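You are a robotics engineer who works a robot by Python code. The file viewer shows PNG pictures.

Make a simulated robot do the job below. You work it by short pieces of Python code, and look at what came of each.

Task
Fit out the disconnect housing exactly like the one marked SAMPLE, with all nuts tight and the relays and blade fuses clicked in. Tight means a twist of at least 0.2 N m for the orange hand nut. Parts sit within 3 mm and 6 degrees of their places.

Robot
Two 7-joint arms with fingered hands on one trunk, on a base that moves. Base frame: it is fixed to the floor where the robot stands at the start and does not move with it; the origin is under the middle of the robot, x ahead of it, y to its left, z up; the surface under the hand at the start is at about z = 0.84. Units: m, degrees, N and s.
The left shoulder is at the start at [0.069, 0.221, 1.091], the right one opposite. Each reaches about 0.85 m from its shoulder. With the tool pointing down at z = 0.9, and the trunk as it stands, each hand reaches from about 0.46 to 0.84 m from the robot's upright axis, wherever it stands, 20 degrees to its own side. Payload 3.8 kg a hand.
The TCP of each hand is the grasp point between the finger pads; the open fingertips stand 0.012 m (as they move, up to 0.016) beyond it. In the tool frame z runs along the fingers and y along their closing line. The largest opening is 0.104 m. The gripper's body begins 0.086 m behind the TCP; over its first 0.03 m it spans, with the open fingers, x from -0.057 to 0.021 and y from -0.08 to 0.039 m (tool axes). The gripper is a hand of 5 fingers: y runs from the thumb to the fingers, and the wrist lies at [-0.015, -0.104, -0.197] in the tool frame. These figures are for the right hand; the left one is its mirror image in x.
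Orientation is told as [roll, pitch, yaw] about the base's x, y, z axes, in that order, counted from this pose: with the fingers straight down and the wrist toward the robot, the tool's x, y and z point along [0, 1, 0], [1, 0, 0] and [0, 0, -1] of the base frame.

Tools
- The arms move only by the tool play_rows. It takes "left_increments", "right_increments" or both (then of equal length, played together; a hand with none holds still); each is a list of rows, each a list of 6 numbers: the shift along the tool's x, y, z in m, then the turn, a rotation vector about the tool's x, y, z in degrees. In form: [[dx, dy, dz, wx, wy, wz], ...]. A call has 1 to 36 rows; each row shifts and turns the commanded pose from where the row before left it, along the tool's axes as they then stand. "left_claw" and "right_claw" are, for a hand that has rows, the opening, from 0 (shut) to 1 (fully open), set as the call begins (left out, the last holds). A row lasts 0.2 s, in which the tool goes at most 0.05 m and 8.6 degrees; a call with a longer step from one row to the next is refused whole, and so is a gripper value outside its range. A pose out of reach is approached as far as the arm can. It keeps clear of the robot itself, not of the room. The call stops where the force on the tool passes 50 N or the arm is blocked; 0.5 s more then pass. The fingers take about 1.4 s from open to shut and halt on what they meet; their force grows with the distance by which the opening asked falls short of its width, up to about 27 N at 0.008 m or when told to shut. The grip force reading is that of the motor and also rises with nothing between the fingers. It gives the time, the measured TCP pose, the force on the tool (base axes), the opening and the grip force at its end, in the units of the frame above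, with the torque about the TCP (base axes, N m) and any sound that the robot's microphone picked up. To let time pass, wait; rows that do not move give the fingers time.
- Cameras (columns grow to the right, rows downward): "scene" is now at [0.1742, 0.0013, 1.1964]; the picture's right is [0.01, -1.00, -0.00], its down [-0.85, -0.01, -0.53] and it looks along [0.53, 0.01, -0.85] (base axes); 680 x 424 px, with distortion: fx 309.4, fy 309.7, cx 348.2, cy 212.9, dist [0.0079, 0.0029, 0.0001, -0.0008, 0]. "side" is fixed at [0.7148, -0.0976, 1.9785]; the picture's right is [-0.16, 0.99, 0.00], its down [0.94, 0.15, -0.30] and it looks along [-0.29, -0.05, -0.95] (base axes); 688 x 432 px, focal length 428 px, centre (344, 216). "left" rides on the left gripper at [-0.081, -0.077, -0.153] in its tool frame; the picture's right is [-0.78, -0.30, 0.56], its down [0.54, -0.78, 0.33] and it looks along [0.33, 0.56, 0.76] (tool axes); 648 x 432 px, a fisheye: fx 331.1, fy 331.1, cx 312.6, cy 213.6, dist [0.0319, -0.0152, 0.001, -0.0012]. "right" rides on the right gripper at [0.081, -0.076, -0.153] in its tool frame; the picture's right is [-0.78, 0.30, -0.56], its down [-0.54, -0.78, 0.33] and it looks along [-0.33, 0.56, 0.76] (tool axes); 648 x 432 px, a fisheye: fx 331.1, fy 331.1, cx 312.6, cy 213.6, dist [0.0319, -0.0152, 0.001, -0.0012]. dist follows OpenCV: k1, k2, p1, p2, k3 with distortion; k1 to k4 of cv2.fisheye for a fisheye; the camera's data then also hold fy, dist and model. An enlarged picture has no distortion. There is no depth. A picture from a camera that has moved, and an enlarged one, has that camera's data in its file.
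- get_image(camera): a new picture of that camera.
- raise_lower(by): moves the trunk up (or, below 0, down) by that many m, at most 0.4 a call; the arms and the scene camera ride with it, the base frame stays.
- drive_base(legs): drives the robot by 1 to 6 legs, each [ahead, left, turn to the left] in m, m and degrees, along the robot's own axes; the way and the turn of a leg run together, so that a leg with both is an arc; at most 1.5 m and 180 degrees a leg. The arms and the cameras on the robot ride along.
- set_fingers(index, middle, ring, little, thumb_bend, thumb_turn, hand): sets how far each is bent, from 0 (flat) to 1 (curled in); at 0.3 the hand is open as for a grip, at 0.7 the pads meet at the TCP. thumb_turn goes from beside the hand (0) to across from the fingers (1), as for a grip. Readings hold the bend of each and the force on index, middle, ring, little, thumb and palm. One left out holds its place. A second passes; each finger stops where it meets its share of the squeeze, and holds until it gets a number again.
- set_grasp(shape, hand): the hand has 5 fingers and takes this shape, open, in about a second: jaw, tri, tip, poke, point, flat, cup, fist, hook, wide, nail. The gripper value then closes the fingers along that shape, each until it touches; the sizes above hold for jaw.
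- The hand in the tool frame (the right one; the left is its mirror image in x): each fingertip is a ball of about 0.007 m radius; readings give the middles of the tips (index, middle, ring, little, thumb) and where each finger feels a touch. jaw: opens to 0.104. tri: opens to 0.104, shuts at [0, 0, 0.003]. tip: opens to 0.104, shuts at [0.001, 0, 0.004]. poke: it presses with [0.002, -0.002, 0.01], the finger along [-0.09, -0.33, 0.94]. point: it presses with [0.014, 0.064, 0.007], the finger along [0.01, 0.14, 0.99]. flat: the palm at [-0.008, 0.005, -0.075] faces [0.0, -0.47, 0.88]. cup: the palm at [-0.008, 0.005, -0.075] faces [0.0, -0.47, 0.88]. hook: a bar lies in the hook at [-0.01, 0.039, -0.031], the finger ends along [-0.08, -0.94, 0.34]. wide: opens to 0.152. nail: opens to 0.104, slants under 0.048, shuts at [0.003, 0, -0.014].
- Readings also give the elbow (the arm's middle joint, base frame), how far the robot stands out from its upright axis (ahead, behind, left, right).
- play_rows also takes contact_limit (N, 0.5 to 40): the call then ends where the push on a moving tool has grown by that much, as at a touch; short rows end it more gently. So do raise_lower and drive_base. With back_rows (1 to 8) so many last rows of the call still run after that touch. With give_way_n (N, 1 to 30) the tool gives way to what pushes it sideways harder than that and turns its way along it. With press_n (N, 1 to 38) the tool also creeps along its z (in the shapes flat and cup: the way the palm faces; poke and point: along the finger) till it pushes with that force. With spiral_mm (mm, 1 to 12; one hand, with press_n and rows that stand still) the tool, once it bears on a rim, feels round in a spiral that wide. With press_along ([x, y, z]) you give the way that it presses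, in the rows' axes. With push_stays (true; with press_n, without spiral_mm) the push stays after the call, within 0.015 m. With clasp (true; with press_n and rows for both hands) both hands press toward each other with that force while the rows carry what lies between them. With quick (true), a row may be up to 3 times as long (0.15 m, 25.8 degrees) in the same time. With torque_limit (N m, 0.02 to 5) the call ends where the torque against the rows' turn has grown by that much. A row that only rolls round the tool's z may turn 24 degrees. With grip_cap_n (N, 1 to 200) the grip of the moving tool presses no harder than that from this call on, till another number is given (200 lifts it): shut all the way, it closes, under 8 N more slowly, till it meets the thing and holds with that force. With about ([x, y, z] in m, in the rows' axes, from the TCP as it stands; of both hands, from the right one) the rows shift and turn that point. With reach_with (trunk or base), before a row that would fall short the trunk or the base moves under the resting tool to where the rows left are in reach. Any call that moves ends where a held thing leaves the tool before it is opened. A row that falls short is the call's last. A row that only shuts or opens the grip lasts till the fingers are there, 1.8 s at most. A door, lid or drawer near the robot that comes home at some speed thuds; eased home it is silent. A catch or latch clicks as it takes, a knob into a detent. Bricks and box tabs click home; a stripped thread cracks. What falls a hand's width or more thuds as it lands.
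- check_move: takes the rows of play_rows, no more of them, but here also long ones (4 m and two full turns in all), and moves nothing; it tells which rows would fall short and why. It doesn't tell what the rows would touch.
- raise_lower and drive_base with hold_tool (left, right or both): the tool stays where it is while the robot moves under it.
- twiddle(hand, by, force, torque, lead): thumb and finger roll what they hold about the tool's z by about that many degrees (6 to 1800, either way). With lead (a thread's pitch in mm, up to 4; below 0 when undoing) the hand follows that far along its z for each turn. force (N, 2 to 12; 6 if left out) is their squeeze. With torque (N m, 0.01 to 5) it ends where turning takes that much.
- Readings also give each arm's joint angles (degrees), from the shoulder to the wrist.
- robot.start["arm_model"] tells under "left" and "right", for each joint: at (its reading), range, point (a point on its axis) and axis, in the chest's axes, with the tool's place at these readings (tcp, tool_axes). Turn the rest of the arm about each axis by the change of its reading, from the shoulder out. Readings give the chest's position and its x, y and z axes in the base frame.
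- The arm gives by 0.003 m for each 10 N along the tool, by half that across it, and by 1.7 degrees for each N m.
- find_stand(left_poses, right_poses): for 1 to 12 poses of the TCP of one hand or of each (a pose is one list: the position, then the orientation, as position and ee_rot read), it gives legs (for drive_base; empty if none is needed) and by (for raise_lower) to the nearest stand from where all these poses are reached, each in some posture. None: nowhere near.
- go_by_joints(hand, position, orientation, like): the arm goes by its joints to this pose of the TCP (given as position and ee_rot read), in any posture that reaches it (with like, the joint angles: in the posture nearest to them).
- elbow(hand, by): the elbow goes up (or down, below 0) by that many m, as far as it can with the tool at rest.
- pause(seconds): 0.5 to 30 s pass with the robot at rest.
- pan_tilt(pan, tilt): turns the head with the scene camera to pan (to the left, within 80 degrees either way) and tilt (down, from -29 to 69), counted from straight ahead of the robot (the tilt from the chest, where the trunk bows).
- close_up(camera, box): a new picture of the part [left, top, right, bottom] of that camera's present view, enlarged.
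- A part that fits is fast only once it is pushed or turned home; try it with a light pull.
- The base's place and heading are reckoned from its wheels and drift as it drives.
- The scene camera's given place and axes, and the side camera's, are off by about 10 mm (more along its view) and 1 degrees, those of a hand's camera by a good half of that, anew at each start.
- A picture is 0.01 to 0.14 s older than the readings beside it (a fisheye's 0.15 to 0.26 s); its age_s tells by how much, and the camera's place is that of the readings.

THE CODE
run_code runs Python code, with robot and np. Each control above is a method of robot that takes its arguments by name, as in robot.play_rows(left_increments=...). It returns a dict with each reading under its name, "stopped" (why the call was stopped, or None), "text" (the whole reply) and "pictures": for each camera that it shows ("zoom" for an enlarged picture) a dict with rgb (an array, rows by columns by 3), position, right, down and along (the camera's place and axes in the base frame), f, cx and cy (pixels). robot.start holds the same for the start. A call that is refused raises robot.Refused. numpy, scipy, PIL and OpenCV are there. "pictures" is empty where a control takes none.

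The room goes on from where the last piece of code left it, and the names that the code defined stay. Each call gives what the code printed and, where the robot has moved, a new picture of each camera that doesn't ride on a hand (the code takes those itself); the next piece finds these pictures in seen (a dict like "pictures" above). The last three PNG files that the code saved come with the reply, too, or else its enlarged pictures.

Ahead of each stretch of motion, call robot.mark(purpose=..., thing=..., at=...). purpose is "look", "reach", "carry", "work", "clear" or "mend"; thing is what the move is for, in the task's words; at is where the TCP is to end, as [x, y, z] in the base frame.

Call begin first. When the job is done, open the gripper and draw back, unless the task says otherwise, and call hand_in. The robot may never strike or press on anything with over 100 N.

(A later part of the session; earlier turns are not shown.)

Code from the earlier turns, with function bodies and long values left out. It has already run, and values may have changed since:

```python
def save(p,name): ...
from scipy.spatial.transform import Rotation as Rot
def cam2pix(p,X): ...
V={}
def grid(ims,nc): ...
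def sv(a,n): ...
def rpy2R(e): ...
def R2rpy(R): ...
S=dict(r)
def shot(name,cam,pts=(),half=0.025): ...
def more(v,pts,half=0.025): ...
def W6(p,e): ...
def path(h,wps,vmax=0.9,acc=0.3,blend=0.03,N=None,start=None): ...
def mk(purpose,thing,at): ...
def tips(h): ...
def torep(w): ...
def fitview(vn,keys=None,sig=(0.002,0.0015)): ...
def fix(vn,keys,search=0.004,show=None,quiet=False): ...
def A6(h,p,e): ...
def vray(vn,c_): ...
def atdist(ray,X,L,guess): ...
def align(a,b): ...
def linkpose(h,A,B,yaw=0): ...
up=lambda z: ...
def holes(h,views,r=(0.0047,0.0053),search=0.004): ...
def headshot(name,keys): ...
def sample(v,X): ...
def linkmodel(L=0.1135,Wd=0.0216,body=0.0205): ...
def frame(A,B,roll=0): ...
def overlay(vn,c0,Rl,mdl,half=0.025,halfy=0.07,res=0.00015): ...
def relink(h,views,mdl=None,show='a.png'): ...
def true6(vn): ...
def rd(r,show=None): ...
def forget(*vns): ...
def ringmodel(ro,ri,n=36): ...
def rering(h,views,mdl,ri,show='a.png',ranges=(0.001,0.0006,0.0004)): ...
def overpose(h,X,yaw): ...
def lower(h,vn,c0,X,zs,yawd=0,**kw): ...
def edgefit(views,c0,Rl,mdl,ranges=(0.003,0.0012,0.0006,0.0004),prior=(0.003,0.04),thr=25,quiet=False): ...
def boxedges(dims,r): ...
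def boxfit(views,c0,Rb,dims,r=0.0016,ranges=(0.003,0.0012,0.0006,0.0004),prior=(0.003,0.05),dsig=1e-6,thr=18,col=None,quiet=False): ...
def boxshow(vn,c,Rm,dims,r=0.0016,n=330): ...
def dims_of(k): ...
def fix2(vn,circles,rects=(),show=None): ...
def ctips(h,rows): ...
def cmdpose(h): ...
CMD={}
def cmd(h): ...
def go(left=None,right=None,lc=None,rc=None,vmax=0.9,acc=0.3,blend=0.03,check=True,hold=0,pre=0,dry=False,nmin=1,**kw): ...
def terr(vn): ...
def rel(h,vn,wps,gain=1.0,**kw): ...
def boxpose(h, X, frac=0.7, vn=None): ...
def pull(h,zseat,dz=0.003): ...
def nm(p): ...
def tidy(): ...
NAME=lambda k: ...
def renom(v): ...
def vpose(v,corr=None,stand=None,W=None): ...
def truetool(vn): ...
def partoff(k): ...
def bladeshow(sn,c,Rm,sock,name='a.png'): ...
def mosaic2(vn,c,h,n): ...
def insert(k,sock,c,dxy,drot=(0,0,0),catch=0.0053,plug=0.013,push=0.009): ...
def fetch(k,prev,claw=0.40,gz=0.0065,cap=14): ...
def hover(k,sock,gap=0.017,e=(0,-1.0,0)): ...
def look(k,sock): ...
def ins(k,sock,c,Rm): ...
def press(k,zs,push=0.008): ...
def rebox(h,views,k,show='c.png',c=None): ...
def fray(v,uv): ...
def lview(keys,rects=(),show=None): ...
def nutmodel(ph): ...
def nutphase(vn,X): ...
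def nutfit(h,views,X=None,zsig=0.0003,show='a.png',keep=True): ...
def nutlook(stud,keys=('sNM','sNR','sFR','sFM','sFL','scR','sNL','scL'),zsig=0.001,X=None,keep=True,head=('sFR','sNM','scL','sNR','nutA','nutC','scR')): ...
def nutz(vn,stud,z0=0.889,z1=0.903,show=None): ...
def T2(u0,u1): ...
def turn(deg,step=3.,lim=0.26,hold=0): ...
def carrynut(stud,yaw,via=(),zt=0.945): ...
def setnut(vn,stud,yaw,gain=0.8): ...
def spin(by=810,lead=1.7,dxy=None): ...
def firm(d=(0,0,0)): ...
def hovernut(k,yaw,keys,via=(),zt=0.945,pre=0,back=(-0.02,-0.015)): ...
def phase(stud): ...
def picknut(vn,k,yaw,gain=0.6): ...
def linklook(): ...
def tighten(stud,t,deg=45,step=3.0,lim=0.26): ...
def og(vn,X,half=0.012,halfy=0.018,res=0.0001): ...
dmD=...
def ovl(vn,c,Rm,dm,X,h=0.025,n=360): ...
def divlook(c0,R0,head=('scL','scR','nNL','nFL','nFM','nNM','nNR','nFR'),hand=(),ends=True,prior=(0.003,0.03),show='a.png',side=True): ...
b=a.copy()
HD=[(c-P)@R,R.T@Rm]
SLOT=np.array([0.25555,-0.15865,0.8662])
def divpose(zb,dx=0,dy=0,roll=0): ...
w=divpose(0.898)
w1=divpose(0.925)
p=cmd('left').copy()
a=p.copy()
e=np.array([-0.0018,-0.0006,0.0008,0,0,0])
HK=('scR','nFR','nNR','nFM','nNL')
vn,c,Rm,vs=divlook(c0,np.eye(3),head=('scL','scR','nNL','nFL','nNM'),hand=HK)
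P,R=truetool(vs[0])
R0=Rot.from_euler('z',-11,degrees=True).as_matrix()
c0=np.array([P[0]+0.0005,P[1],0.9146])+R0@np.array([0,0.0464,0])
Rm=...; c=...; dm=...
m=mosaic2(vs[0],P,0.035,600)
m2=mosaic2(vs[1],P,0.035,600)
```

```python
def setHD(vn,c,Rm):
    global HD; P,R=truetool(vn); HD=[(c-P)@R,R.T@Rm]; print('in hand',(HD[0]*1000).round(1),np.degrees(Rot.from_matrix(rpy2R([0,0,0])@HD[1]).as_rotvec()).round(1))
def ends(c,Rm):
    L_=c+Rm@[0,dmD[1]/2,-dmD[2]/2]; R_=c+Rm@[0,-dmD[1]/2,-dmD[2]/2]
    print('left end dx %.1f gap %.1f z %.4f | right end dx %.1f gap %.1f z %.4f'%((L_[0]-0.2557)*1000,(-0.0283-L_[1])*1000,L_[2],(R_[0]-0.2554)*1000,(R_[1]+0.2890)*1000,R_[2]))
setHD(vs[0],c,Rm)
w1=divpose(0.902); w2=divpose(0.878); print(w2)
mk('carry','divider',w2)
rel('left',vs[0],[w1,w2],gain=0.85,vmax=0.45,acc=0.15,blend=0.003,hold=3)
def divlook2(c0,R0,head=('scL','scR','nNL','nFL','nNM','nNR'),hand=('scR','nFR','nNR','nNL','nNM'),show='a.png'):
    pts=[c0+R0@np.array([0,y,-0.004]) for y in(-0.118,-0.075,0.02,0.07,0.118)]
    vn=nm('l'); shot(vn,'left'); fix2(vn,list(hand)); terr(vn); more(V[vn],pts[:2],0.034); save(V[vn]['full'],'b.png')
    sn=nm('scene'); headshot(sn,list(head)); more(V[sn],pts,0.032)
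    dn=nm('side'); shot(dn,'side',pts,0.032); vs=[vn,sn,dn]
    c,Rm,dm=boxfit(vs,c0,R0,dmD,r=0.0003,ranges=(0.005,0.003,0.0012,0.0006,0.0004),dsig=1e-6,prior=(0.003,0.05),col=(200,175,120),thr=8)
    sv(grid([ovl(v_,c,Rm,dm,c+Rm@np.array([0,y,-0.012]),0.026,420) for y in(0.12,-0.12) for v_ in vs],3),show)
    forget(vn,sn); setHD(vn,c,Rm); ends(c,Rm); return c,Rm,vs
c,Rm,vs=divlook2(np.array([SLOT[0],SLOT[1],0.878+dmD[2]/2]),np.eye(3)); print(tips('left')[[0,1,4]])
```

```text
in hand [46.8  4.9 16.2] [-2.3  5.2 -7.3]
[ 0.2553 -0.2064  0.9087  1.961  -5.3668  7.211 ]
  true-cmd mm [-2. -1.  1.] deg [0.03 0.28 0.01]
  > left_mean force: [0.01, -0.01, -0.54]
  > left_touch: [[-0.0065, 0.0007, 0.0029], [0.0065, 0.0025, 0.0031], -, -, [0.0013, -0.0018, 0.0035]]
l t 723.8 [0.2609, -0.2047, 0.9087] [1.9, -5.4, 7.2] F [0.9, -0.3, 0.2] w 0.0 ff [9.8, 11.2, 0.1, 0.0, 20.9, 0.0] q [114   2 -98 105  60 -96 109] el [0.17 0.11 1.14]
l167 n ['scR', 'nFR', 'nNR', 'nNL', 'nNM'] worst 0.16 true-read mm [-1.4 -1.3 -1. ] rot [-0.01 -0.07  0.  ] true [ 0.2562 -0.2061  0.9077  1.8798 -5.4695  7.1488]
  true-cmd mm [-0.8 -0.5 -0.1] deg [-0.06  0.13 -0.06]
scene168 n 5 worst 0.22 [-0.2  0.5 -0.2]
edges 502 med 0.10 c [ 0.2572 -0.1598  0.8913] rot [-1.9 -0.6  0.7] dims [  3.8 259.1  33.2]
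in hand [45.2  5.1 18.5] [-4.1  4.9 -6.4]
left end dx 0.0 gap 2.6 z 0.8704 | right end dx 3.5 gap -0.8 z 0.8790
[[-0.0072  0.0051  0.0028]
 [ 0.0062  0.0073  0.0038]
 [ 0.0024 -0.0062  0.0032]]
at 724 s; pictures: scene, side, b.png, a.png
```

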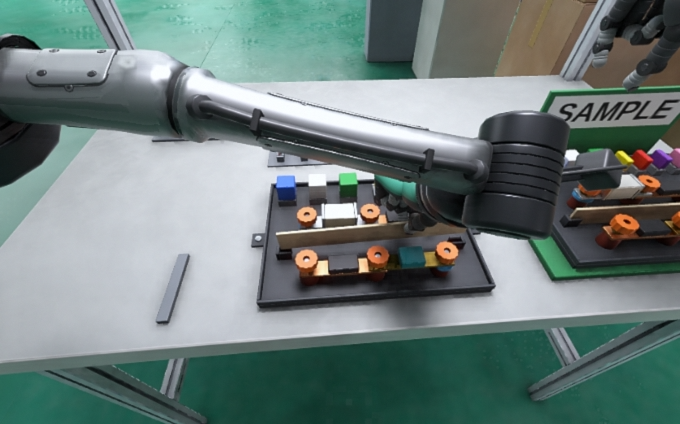

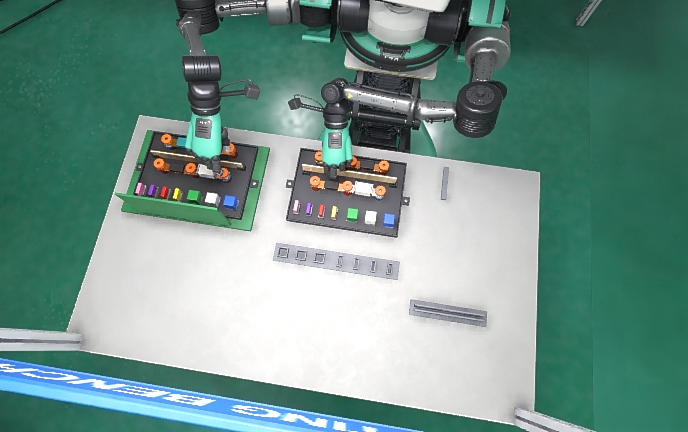

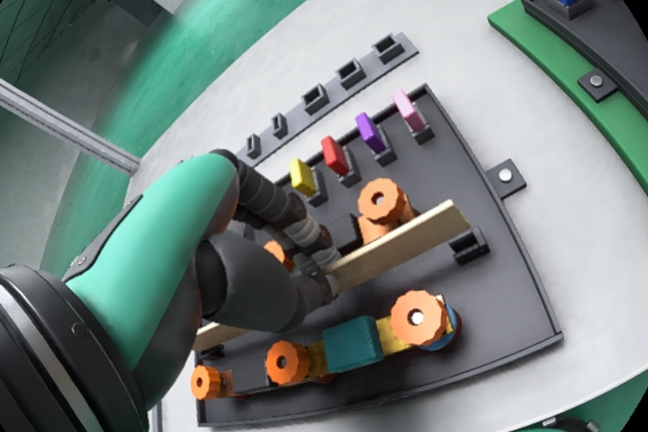

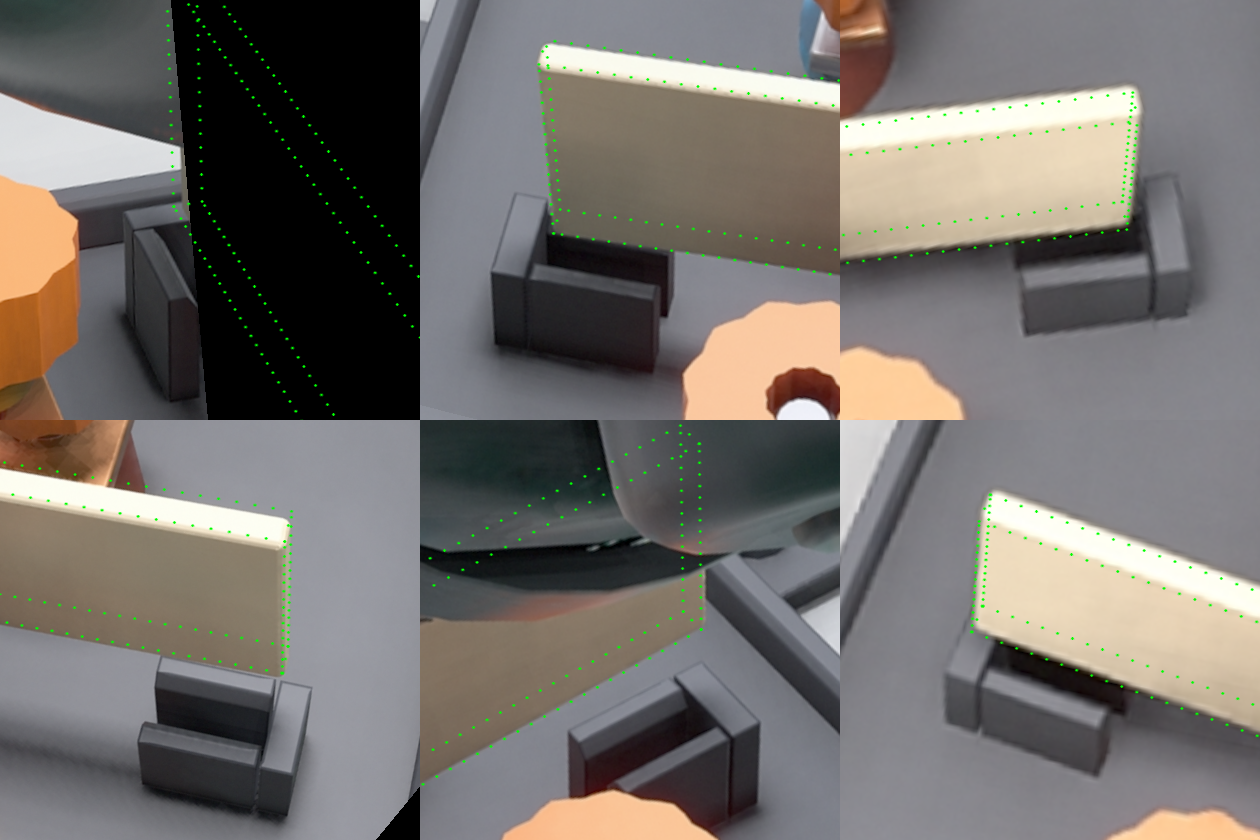

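```python
def divpose2(zl,zr,gapL=0.0008):
    roll=np.degrees(np.arcsin((zl-zr)/dmD[1])); Rd=Rot.from_euler('z',-0.066,degrees=True).as_matrix()@Rot.from_euler('x',roll,degrees=True).as_matrix()
    L_=np.array([0.2557,-0.0283-gapL,zl]); cc=L_-Rd@np.array([0,dmD[1]/2,-dmD[2]/2]); Rt=Rd@HD[1].T
    return W6(cc-Rt@HD[0],R2rpy(Rt)),cc,Rd
w1,_,_=divpose2(0.8675,0.8755,0.0020); w2,cc,Rd=divpose2(0.8618,0.8692,0.0009); print(true6(vs[0]),w1,w2)
mk('carry','divider',w2)
rel('left',vs[0],[w1,w2],gain=0.9,vmax=0.12,acc=0.06,blend=0.001,contact_limit=3,hold=2)
c,Rm,vs=divlook2(cc,Rd); print(tips('left')[[0,1,4]],S['left_ft_torque'])
```

```text
[ 0.2562 -0.2061  0.9077  1.8798 -5.4695  7.1488] [ 0.2541 -0.2056  0.9044  2.0841 -4.8862  6.3396] [ 0.2541 -0.2046  0.8983  2.2165 -4.901   6.3283]
  true-cmd mm [-0.8 -0.5 -0.1] deg [-0.06  0.13 -0.06]
  > left_mean force: [0.27, -0.27, -0.69]
  > left_touch: [[-0.0092, 0.0024, 0.0037], [0.0087, 0.0018, 0.0021], -, -, [0.0003, -0.0016, 0.003]]
l t 725.2 [0.2579, -0.2024, 0.8988] [2.5, -5.1, 6.2] F [1.0, 1.2, -0.2] w 0.0 ff [10.5, 9.7, 0.1, 0.0, 20.4, 0.0] q [113   2 -98 106  60 -96 109] el [0.17 0.11 1.14]
l170 n ['scR', 'nFR', 'nNR', 'nNL', 'nNM'] worst 0.17 true-read mm [-1.  -1.1  0.3] rot [-0.11  0.06 -0.05] true [ 0.2536 -0.2036  0.8991  2.3956 -5.027   6.105 ]
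  true-cmd mm [-1.3  0.5  0.7] deg [ 0.13 -0.01 -0.27]
scene171 n 5 worst 0.23 [-0.2  0.5 -0.1]
edges 105 med 0.19 c [ 0.2566 -0.1577  0.8847] rot [0.6 1.3 3.2] dims [  3.8 259.1  33.2]
in hand [44.6  6.7 17. ] [-1.8  6.2 -3.1]
left end dx -6.6 gap -0.1 z 0.8695 | right end dx 8.1 gap 2.1 z 0.8665
[[-0.0073  0.0068  0.0035]
 [ 0.0092  0.0055  0.0029]
 [-0.0005 -0.0068  0.0033]] [-0.03, 0.01, -0.04]
at 725 s; pictures: scene, side, b.png, a.png
```

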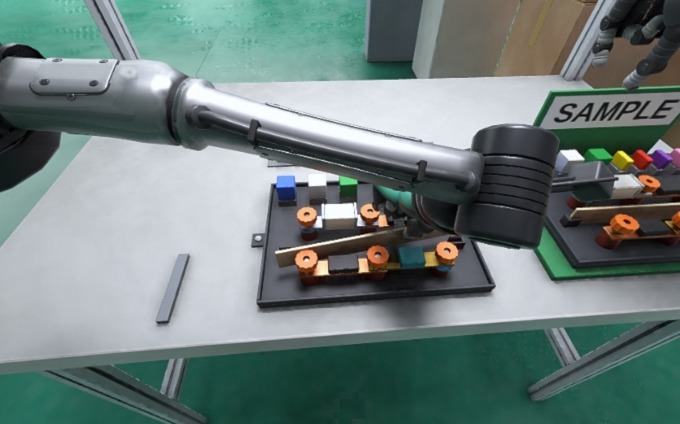

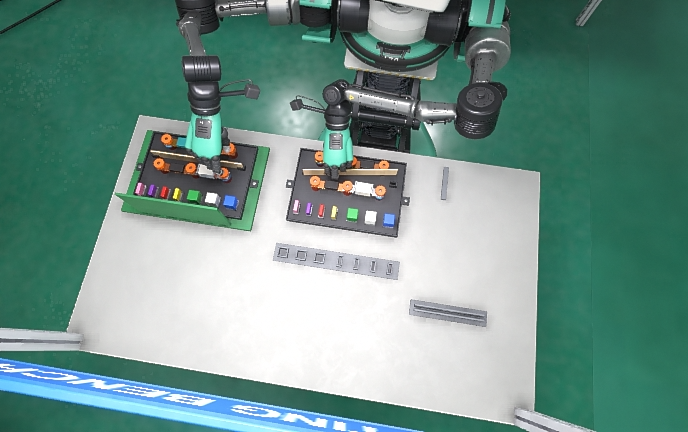

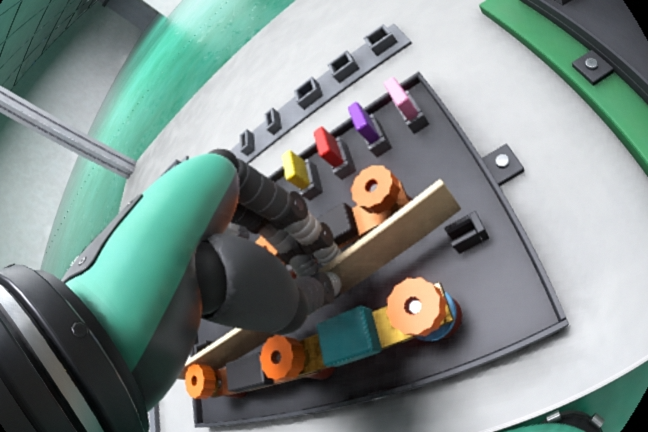

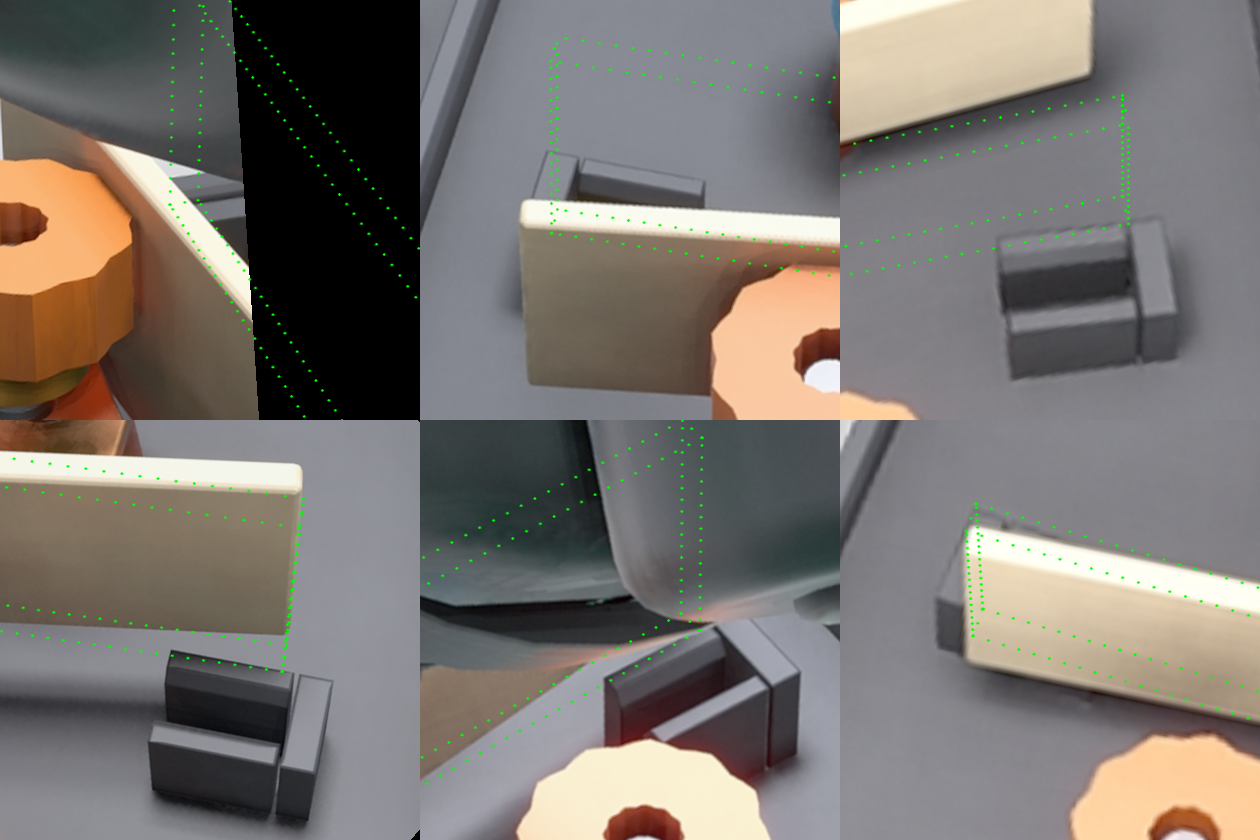

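```python
def divfit(vs,yaws=(-12,-8,-4,0,4,8,12),show='a.png'):
    P,R=truetool(vs[0]); best_=None
    G_=P+R@np.array([0.0,0.0,0.003])
    for yw in yaws:
      for rl in (0.5,-2.5):
        R0=Rot.from_euler('z',yw,degrees=True).as_matrix()@Rot.from_euler('x',rl,degrees=True).as_matrix(); c0=G_+R0@np.array([0,0.0455,-0.0112])
        sc=divscore(vs,c0,R0)
        if best_ is None or sc>best_[0]: best_=(sc,c0,R0,yw,rl)
    print('start',best_[0],best_[3:]); c0,R0=best_[1:3]
    for v_ in vs: more(V[v_],[c0+R0@np.array([0,y,-0.004]) for y in((-0.118,-0.075) if V[v_]['cam']=='left' else (-0.118,-0.075,0.02,0.07,0.118))],0.034)
    c,Rm,dm=boxfit(list(vs),c0,R0,dmD,r=0.0003,ranges=(0.006,0.005,0.003,0.0012,0.0006,0.0004),dsig=1e-6,prior=(0.004,0.06),col=(200,175,120),thr=8)
    sv(grid([ovl(v_,c,Rm,dm,c+Rm@np.array([0,y,-0.012]),0.03,420) for y in(0.115,-0.12) for v_ in vs],3),show)
    setHD(vs[0],c,Rm); ends(c,Rm); return c,Rm
def divscore(vs,c0,R0):
    Q=np.array([[0,y,z] for y in np.r_[np.arange(-0.125,-0.07,0.005),np.arange(0.0,0.126,0.005)] for z in(-0.01,0,0.01)]); X=c0+Q@R0.T; s=0
    for v_ in vs[1:]:
        v=V[v_]; R_,o_=vpose(v); u=cam2pix(v['full'],(X-o_)@R_); H,W=v['full']['rgb'].shape[:2]; u=np.clip(np.round(u).astype(int),0,[W-1,H-1]); I=v['full']['rgb'][u[:,1],u[:,0]].astype(float)
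        rg=I[:,0]/(I[:,1]+1); gb=I[:,1]/(I[:,2]+1); s+=((rg>0.98)&(rg<1.25)&(gb>1.08)&(gb<1.6)&(I[:,0]>70)).mean()
    return s
c,Rm=divfit(vs)
```

```text
start 1.1981981981981982 (8, 0.5)
edges 468 med 0.12 c [ 0.248  -0.1585  0.8839] rot [-0.2  0.2  8.9] dims [  3.8 259.1  33.2]
in hand [44.7 -2.  16.9] [-2.5  5.3  2.7]
left end dx -27.8 gap 2.3 z 0.8669 | right end dx 12.6 gap 2.5 z 0.8677
at 725 s; pictures: a.png
```

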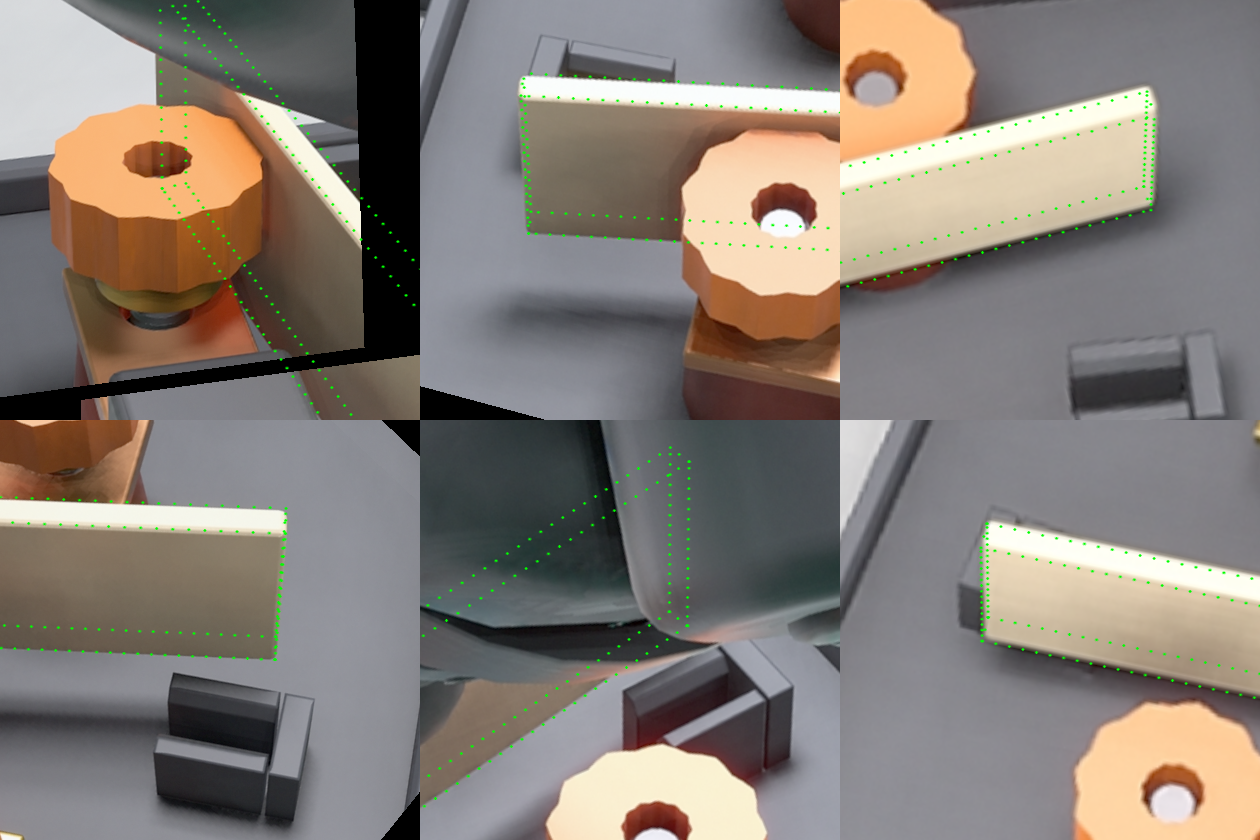

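```python
t=true6(vs[0]); w=t.copy(); w[:3]=[0.2548,-0.2040,t[2]+0.008]; w[3:]=[2.4,-5.1,0.5]
mk('mend','divider',w)
rel('left',vs[0],[t+[0,0,0.004,0,0,-0.5],w],gain=0.9,vmax=0.35,acc=0.15,blend=0.002,hold=4,grip_cap_n=200)
print(tips('left')[[0,1,4]],S['left_gripper_force'],S['left_bend'])
def divviews(head=('scL','scR','nNL','nFL','nNM','nNR'),hand=('scR','nFR','nNR','nNL','nNM')):
    vn=nm('l'); shot(vn,'left'); fix2(vn,list(hand)); terr(vn); save(V[vn]['full'],'b.png')
    sn=nm('scene'); headshot(sn,list(head)); dn=nm('side'); shot(dn,'side'); forget(vn,sn); return [vn,sn,dn]
vs=divviews(); c,Rm=divfit(vs)
```

```text
true-cmd mm [-1.3  0.5  0.7] deg [ 0.13 -0.01 -0.27]
  > left_mean force: [-0.03, -0.11, -0.61]
  > left_touch: [[-0.007, 0.0023, 0.004], [0.0093, 0.0004, 0.0033], -, -, [0.0004, -0.0018, 0.0033]]
l t 727.0 [0.2581, -0.2034, 0.9073] [2.3, -5.2, 0.9] F [-1.0, -0.1, -0.1] w 0.0002 ff [13.3, 10.7, 0.0, 0.0, 24.0, 0.0] q [114   5 -98 108  59 -92 104] el [0.17 0.13 1.15]
[[-0.0056  0.0072  0.0045]
 [ 0.0101  0.0046  0.0026]
 [ 0.0002 -0.0071  0.0016]] 27.1 [0.7, 0.71, 1.0, 1.0, 0.7, 1.0]
l173 n ['scR', 'nFR', 'nNR', 'nNL', 'nNM'] worst 0.16 true-read mm [-0.7 -0.8 -0.8] rot [-0.02  0.27 -0.01] true [ 0.2541 -0.2043  0.9065  2.282  -4.9277  0.8357]
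  true-cmd mm [-1.8  0.2 -0. ] deg [-0.    0.17  0.09]
scene174 n 5 worst 0.22 [-0.1  0.4 -0.1]
start 1.3333333333333333 (8, 0.5)
edges 532 med 0.14 c [ 0.2485 -0.1581  0.8915] rot [-0.1  0.7  9. ] dims [  3.8 259.1  33.2]
in hand [45.6 -6.2 16.3] [-2.   5.8  8.1]
left end dx -27.7 gap 1.9 z 0.8748 | right end dx 13.2 gap 3.0 z 0.8749
at 727 s; pictures: scene, side, b.png, a.png
```

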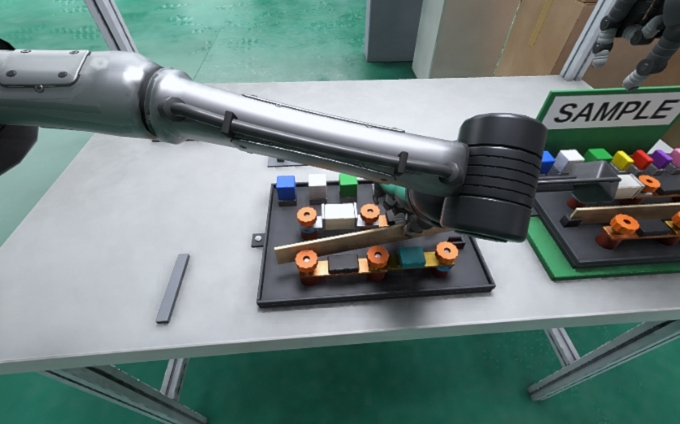

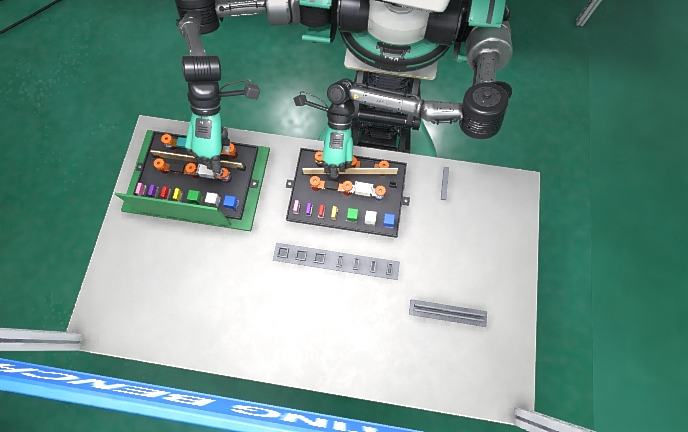

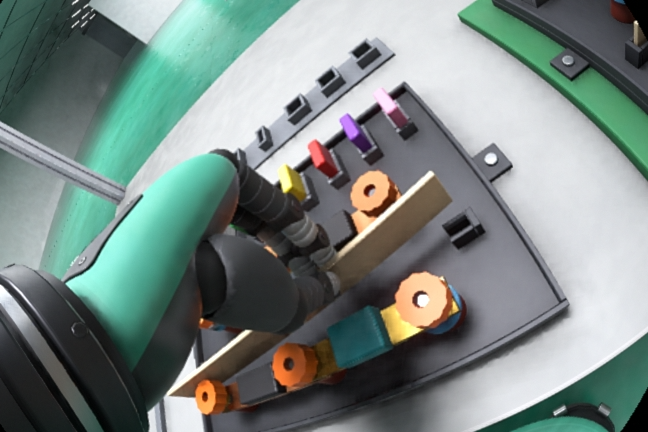

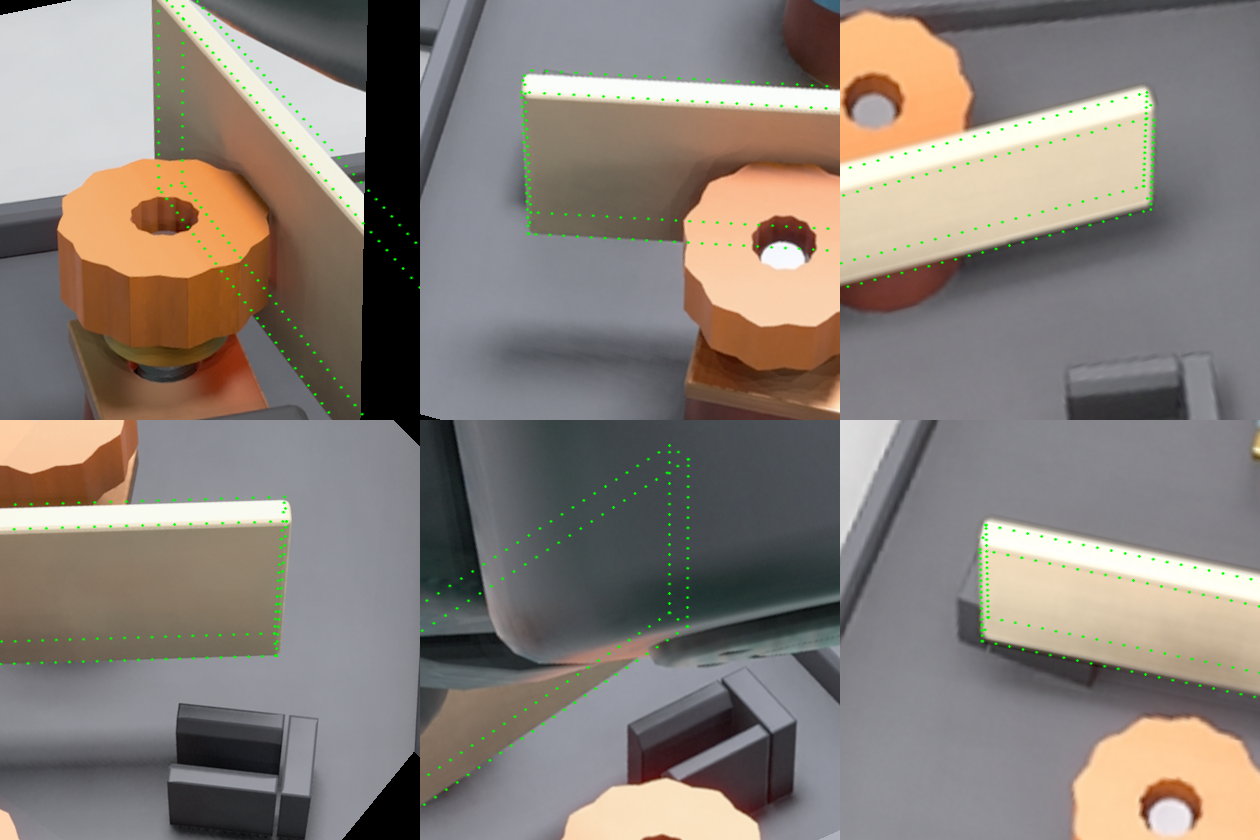

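```python
w,cc,Rd=divpose2(0.8735,0.8735,0.0008); print(true6(vs[0]),w)
mk('mend','divider',w)
rel('left',vs[0],[w],gain=0.9,vmax=0.25,acc=0.08,hold=4)
print(tips('left')[[0,1,4]],S['left_gripper_force'],S['left_bend'])
vs=divviews(); c,Rm=divfit(vs)
```

```text
[ 0.2541 -0.2043  0.9065  2.282  -4.9277  0.8357] [ 0.2536 -0.2051  0.9051  2.4096 -5.6369 -8.2691]
  true-cmd mm [-1.8  0.2 -0. ] deg [-0.    0.17  0.09]
  > left_mean force: [-0.13, -0.32, -0.83]
  > left_touch: [[-0.0064, 0.0029, 0.0032], [0.0088, 0.0003, 0.0031], -, -, [0.0022, -0.0021, 0.0033]]
l t 729.5 [0.2589, -0.2059, 0.905] [2.5, -5.8, -8.3] F [0.1, -0.1, -0.8] w 0.0001 ff [13.1, 11.4, 0.1, 0.0, 24.6, 0.0] q [114   8 -99 111  56 -86  98] el [0.17 0.14 1.15]
[[-0.0056  0.0072  0.0045]
 [ 0.0101  0.0046  0.0026]
 [ 0.0014 -0.0064  0.002 ]] 26.8 [0.7, 0.71, 1.0, 1.0, 0.7, 1.0]
l176 n ['scR', 'nFR', 'nNR', 'nNL', 'nNM'] worst 0.19 true-read mm [-1.2  0.2  0.3] rot [-0.04  0.02  0.01] true [ 0.2544 -0.2057  0.9053  2.4603 -5.7863 -8.3473]
  true-cmd mm [-0.9 -0.3  0.2] deg [0.05 0.   0.  ]
scene177 n 5 worst 0.22 [-0.1  0.4 -0.2]
start 1.4324324324324325 (-4, 0.5)
edges 492 med 0.15 c [ 0.2568 -0.1593  0.8911] rot [ 0.2 -0.6 -1.3] dims [  3.8 259.1  33.2]
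in hand [45.6 -5.8 15.6] [-1.8  5.4  6.9]
left end dx 4.1 gap 1.4 z 0.8751 | right end dx -1.3 gap 0.3 z 0.8739
at 730 s; pictures: scene, side, b.png, a.png
```

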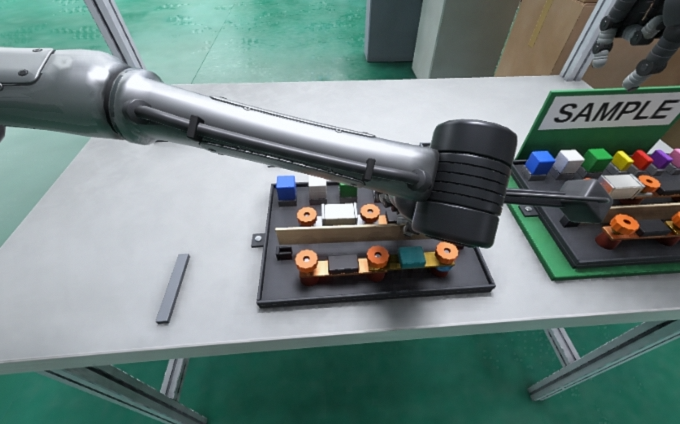

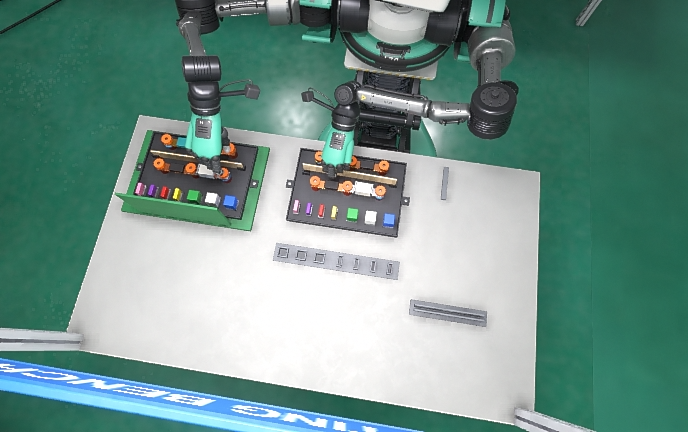

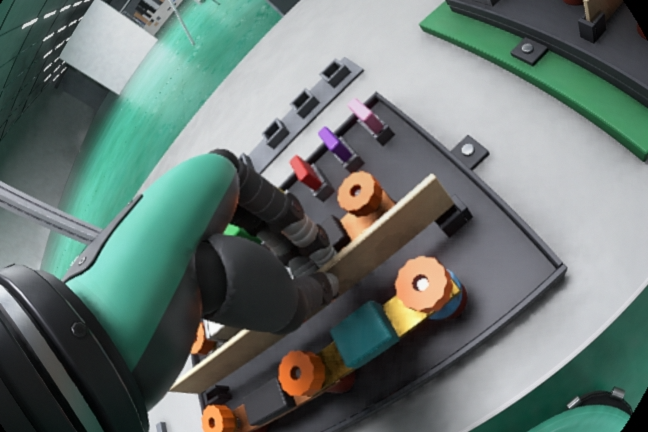

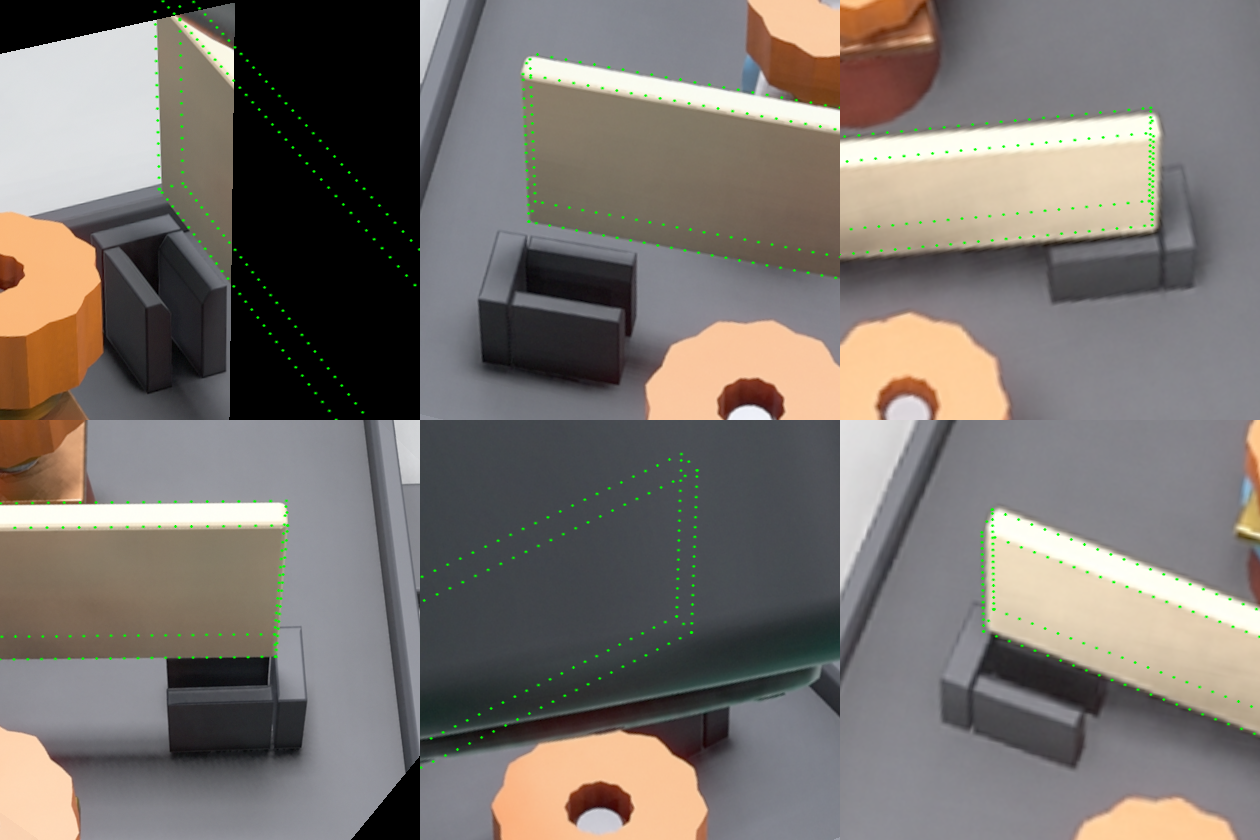

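```python
w,cc,Rd=divpose2(0.8686,0.8686,0.0008); print(true6(vs[0]),w)
mk('carry','divider',w)
rel('left',vs[0],[w],gain=0.9,vmax=0.08,acc=0.04,hold=3)
print(tips('left')[[0,1,4]],S['left_gripper_force'],S['left_bend'])
vs=divviews(); c,Rm=divfit(vs,yaws=(-8,-4,-2,0,2,4,8))
```

```text
[ 0.2544 -0.2057  0.9053  2.4603 -5.7863 -8.3473] [ 0.2542 -0.205   0.8996  2.1362 -5.2585 -7.1198]
  true-cmd mm [-0.9 -0.3  0.2] deg [0.05 0.   0.  ]
  > left_mean force: [-0.21, 0.03, -0.59]
  > left_touch: [[-0.0055, 0.0035, 0.0034], [0.0095, 0.0017, 0.0035], -, -, [0.0016, -0.0022, 0.0029]]
l t 731.0 [0.2592, -0.204, 0.8981] [2.3, -5.3, -7.2] F [0.6, -0.4, -0.4] w 0.0001 ff [13.1, 12.0, 0.0, 0.1, 24.9, 0.0] q [114   8 -99 111  56 -86  99] el [0.17 0.14 1.15]
[[-0.0056  0.0072  0.0045]
 [ 0.0101  0.0046  0.0026]
 [ 0.0023 -0.0079  0.0021]] 27.0 [0.7, 0.71, 1.0, 1.0, 0.7, 1.0]
l179 n ['scR', 'nFR', 'nNR', 'nNL', 'nNM'] worst 0.17 true-read mm [-1.4 -0.5  0.8] rot [ 0.01 -0.05 -0.01] true [ 0.2545 -0.2045  0.8989  2.3156 -5.3526 -7.2734]
  true-cmd mm [-0.5  0.2 -0.5] deg [ 0.22 -0.09 -0.15]
scene180 n 5 worst 0.22 [-0.1  0.4 -0.2]
start 1.4144144144144144 (-2, 0.5)
edges 512 med 0.13 c [ 0.2563 -0.1579  0.8847] rot [ 0.2 -0.1 -0.7] dims [  3.8 259.1  33.2]
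in hand [45.8 -5.4 15.7] [-1.8  5.4  6.4]
left end dx 2.3 gap 0.0 z 0.8686 | right end dx -0.7 gap 1.6 z 0.8675
at 731 s; pictures: scene, side, b.png, a.png
```

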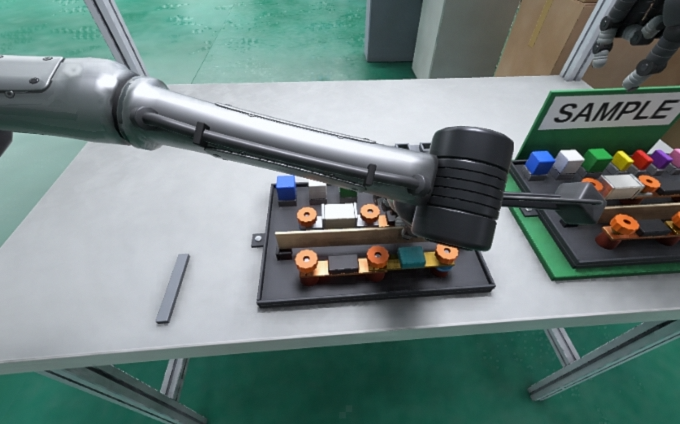

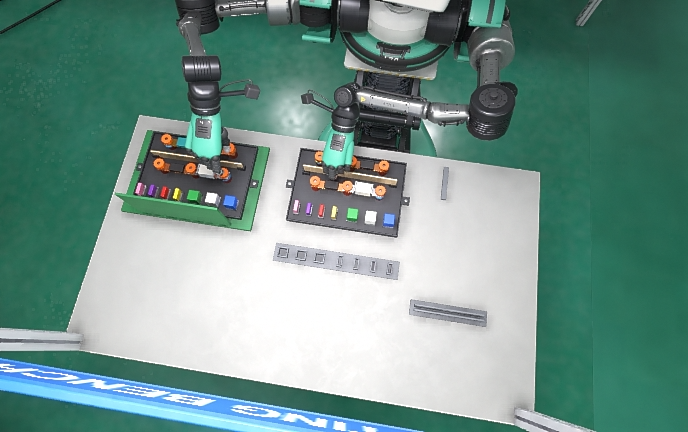

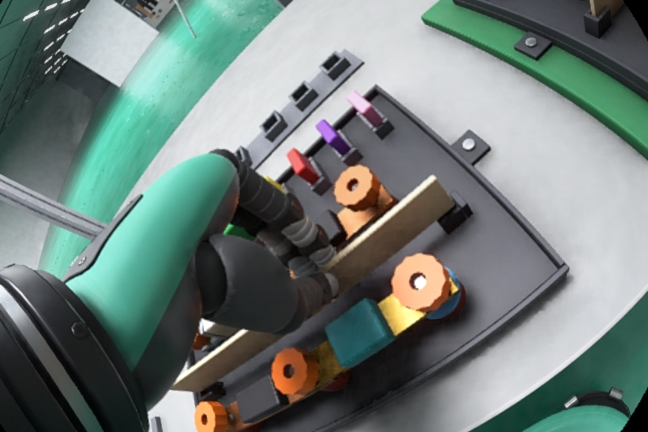

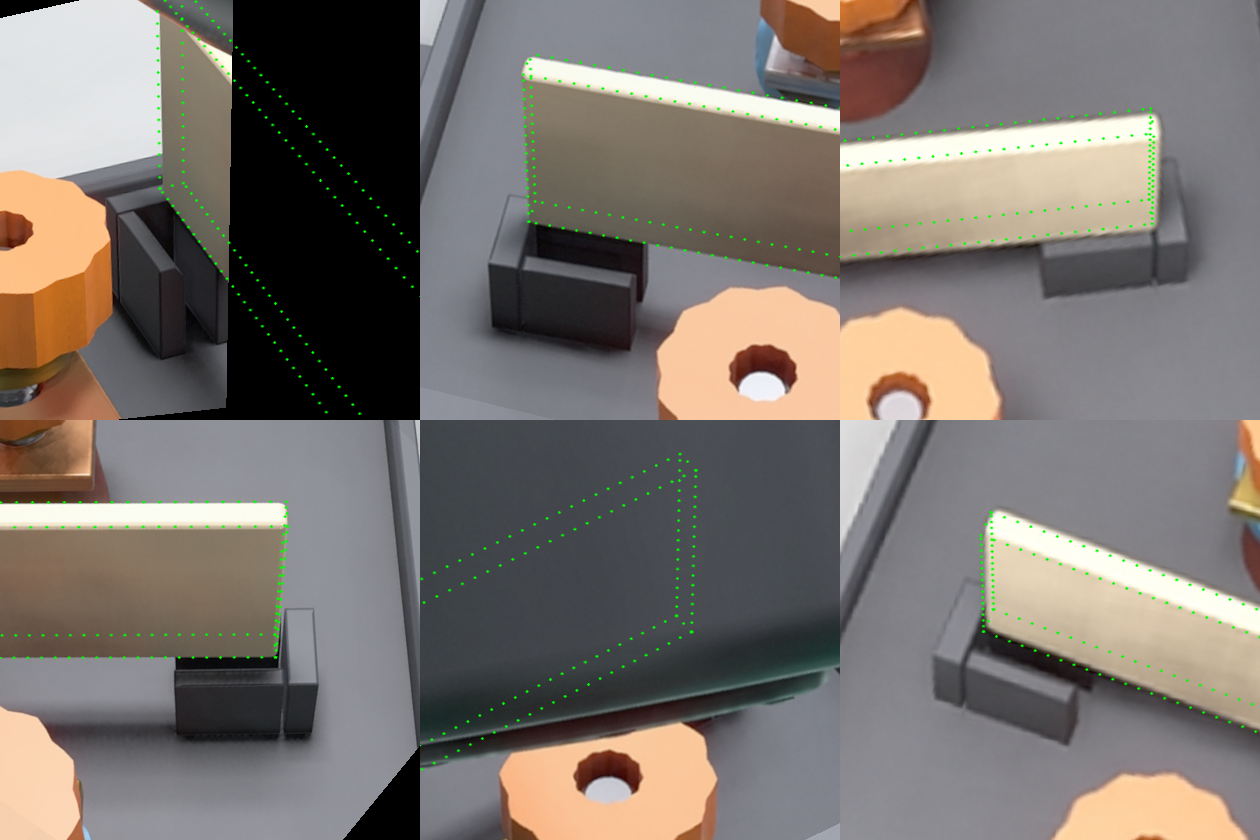

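```python
p=cmd('left').copy(); a=p.copy(); a[:3]+=[-0.0003,-0.0010,0.0]; a[5]+=0.8
b=a.copy(); b[2]-=0.009
rows=path('left',[a],0.06,0.04,0.001,start=p)+[[0.]*6]+path('left',[b],0.07,0.04,0.001,start=a)+[[0.]*6]*2
mk('carry','divider',b)
r=rd(robot.play_rows(left_increments=rows,contact_limit=3),['left'])
if not r.get('stopped'): CMD[(S['t'],'left')]=b
print(tips('left')[[0,1,4]],S['left_ft_torque'])
vs=divviews(); c,Rm=divfit(vs,yaws=(-8,-4,-2,0,2,4,8))
```

```text
> left_mean force: [0.84, 0.53, -0.26]
  > left_touch: [[-0.006, 0.0034, 0.0026], [0.0091, 0.0015, 0.0029], -, -, [0.0022, -0.0015, 0.0028]]
l t 733.2 [0.2578, -0.206, 0.8896] [2.2, -5.4, -6.2] F [-0.6, -0.6, -1.6] w 0.0001 ff [12.9, 11.6, 0.1, 0.0, 24.2, 0.1] q [ 113    7 -100  110   55  -87  101] el [0.18 0.14 1.14]
[[-0.0056  0.0072  0.0045]
 [ 0.0101  0.0046  0.0026]
 [ 0.0022 -0.0072  0.0028]] [-0.04, -0.03, 0.01]
l182 n ['scR', 'nFR', 'nNR', 'nNL', 'nNM'] worst 0.21 true-read mm [-0.7  0.7  0.8] rot [0.02 0.14 0.06] true [ 0.2538 -0.2053  0.8904  2.2012 -5.259  -6.2004]
  true-cmd mm [-1.   0.4 -0. ] deg [ 0.11 -0.    0.12]
scene183 n 4 worst 0.20 [-0.2  0.4 -0.4]
start 1.0810810810810811 (-2, 0.5)
edges 450 med 0.08 c [ 0.2546 -0.1586  0.8762] rot [-0.4 -0.3 -0. ] dims [  3.8 259.1  33.2]
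in hand [46.  -5.5 15.5] [-2.3  5.   6.1]
left end dx -0.9 gap 0.9 z 0.8586 | right end dx -0.8 gap 0.7 z 0.8605
at 733 s; pictures: scene, side, b.png, a.png
```

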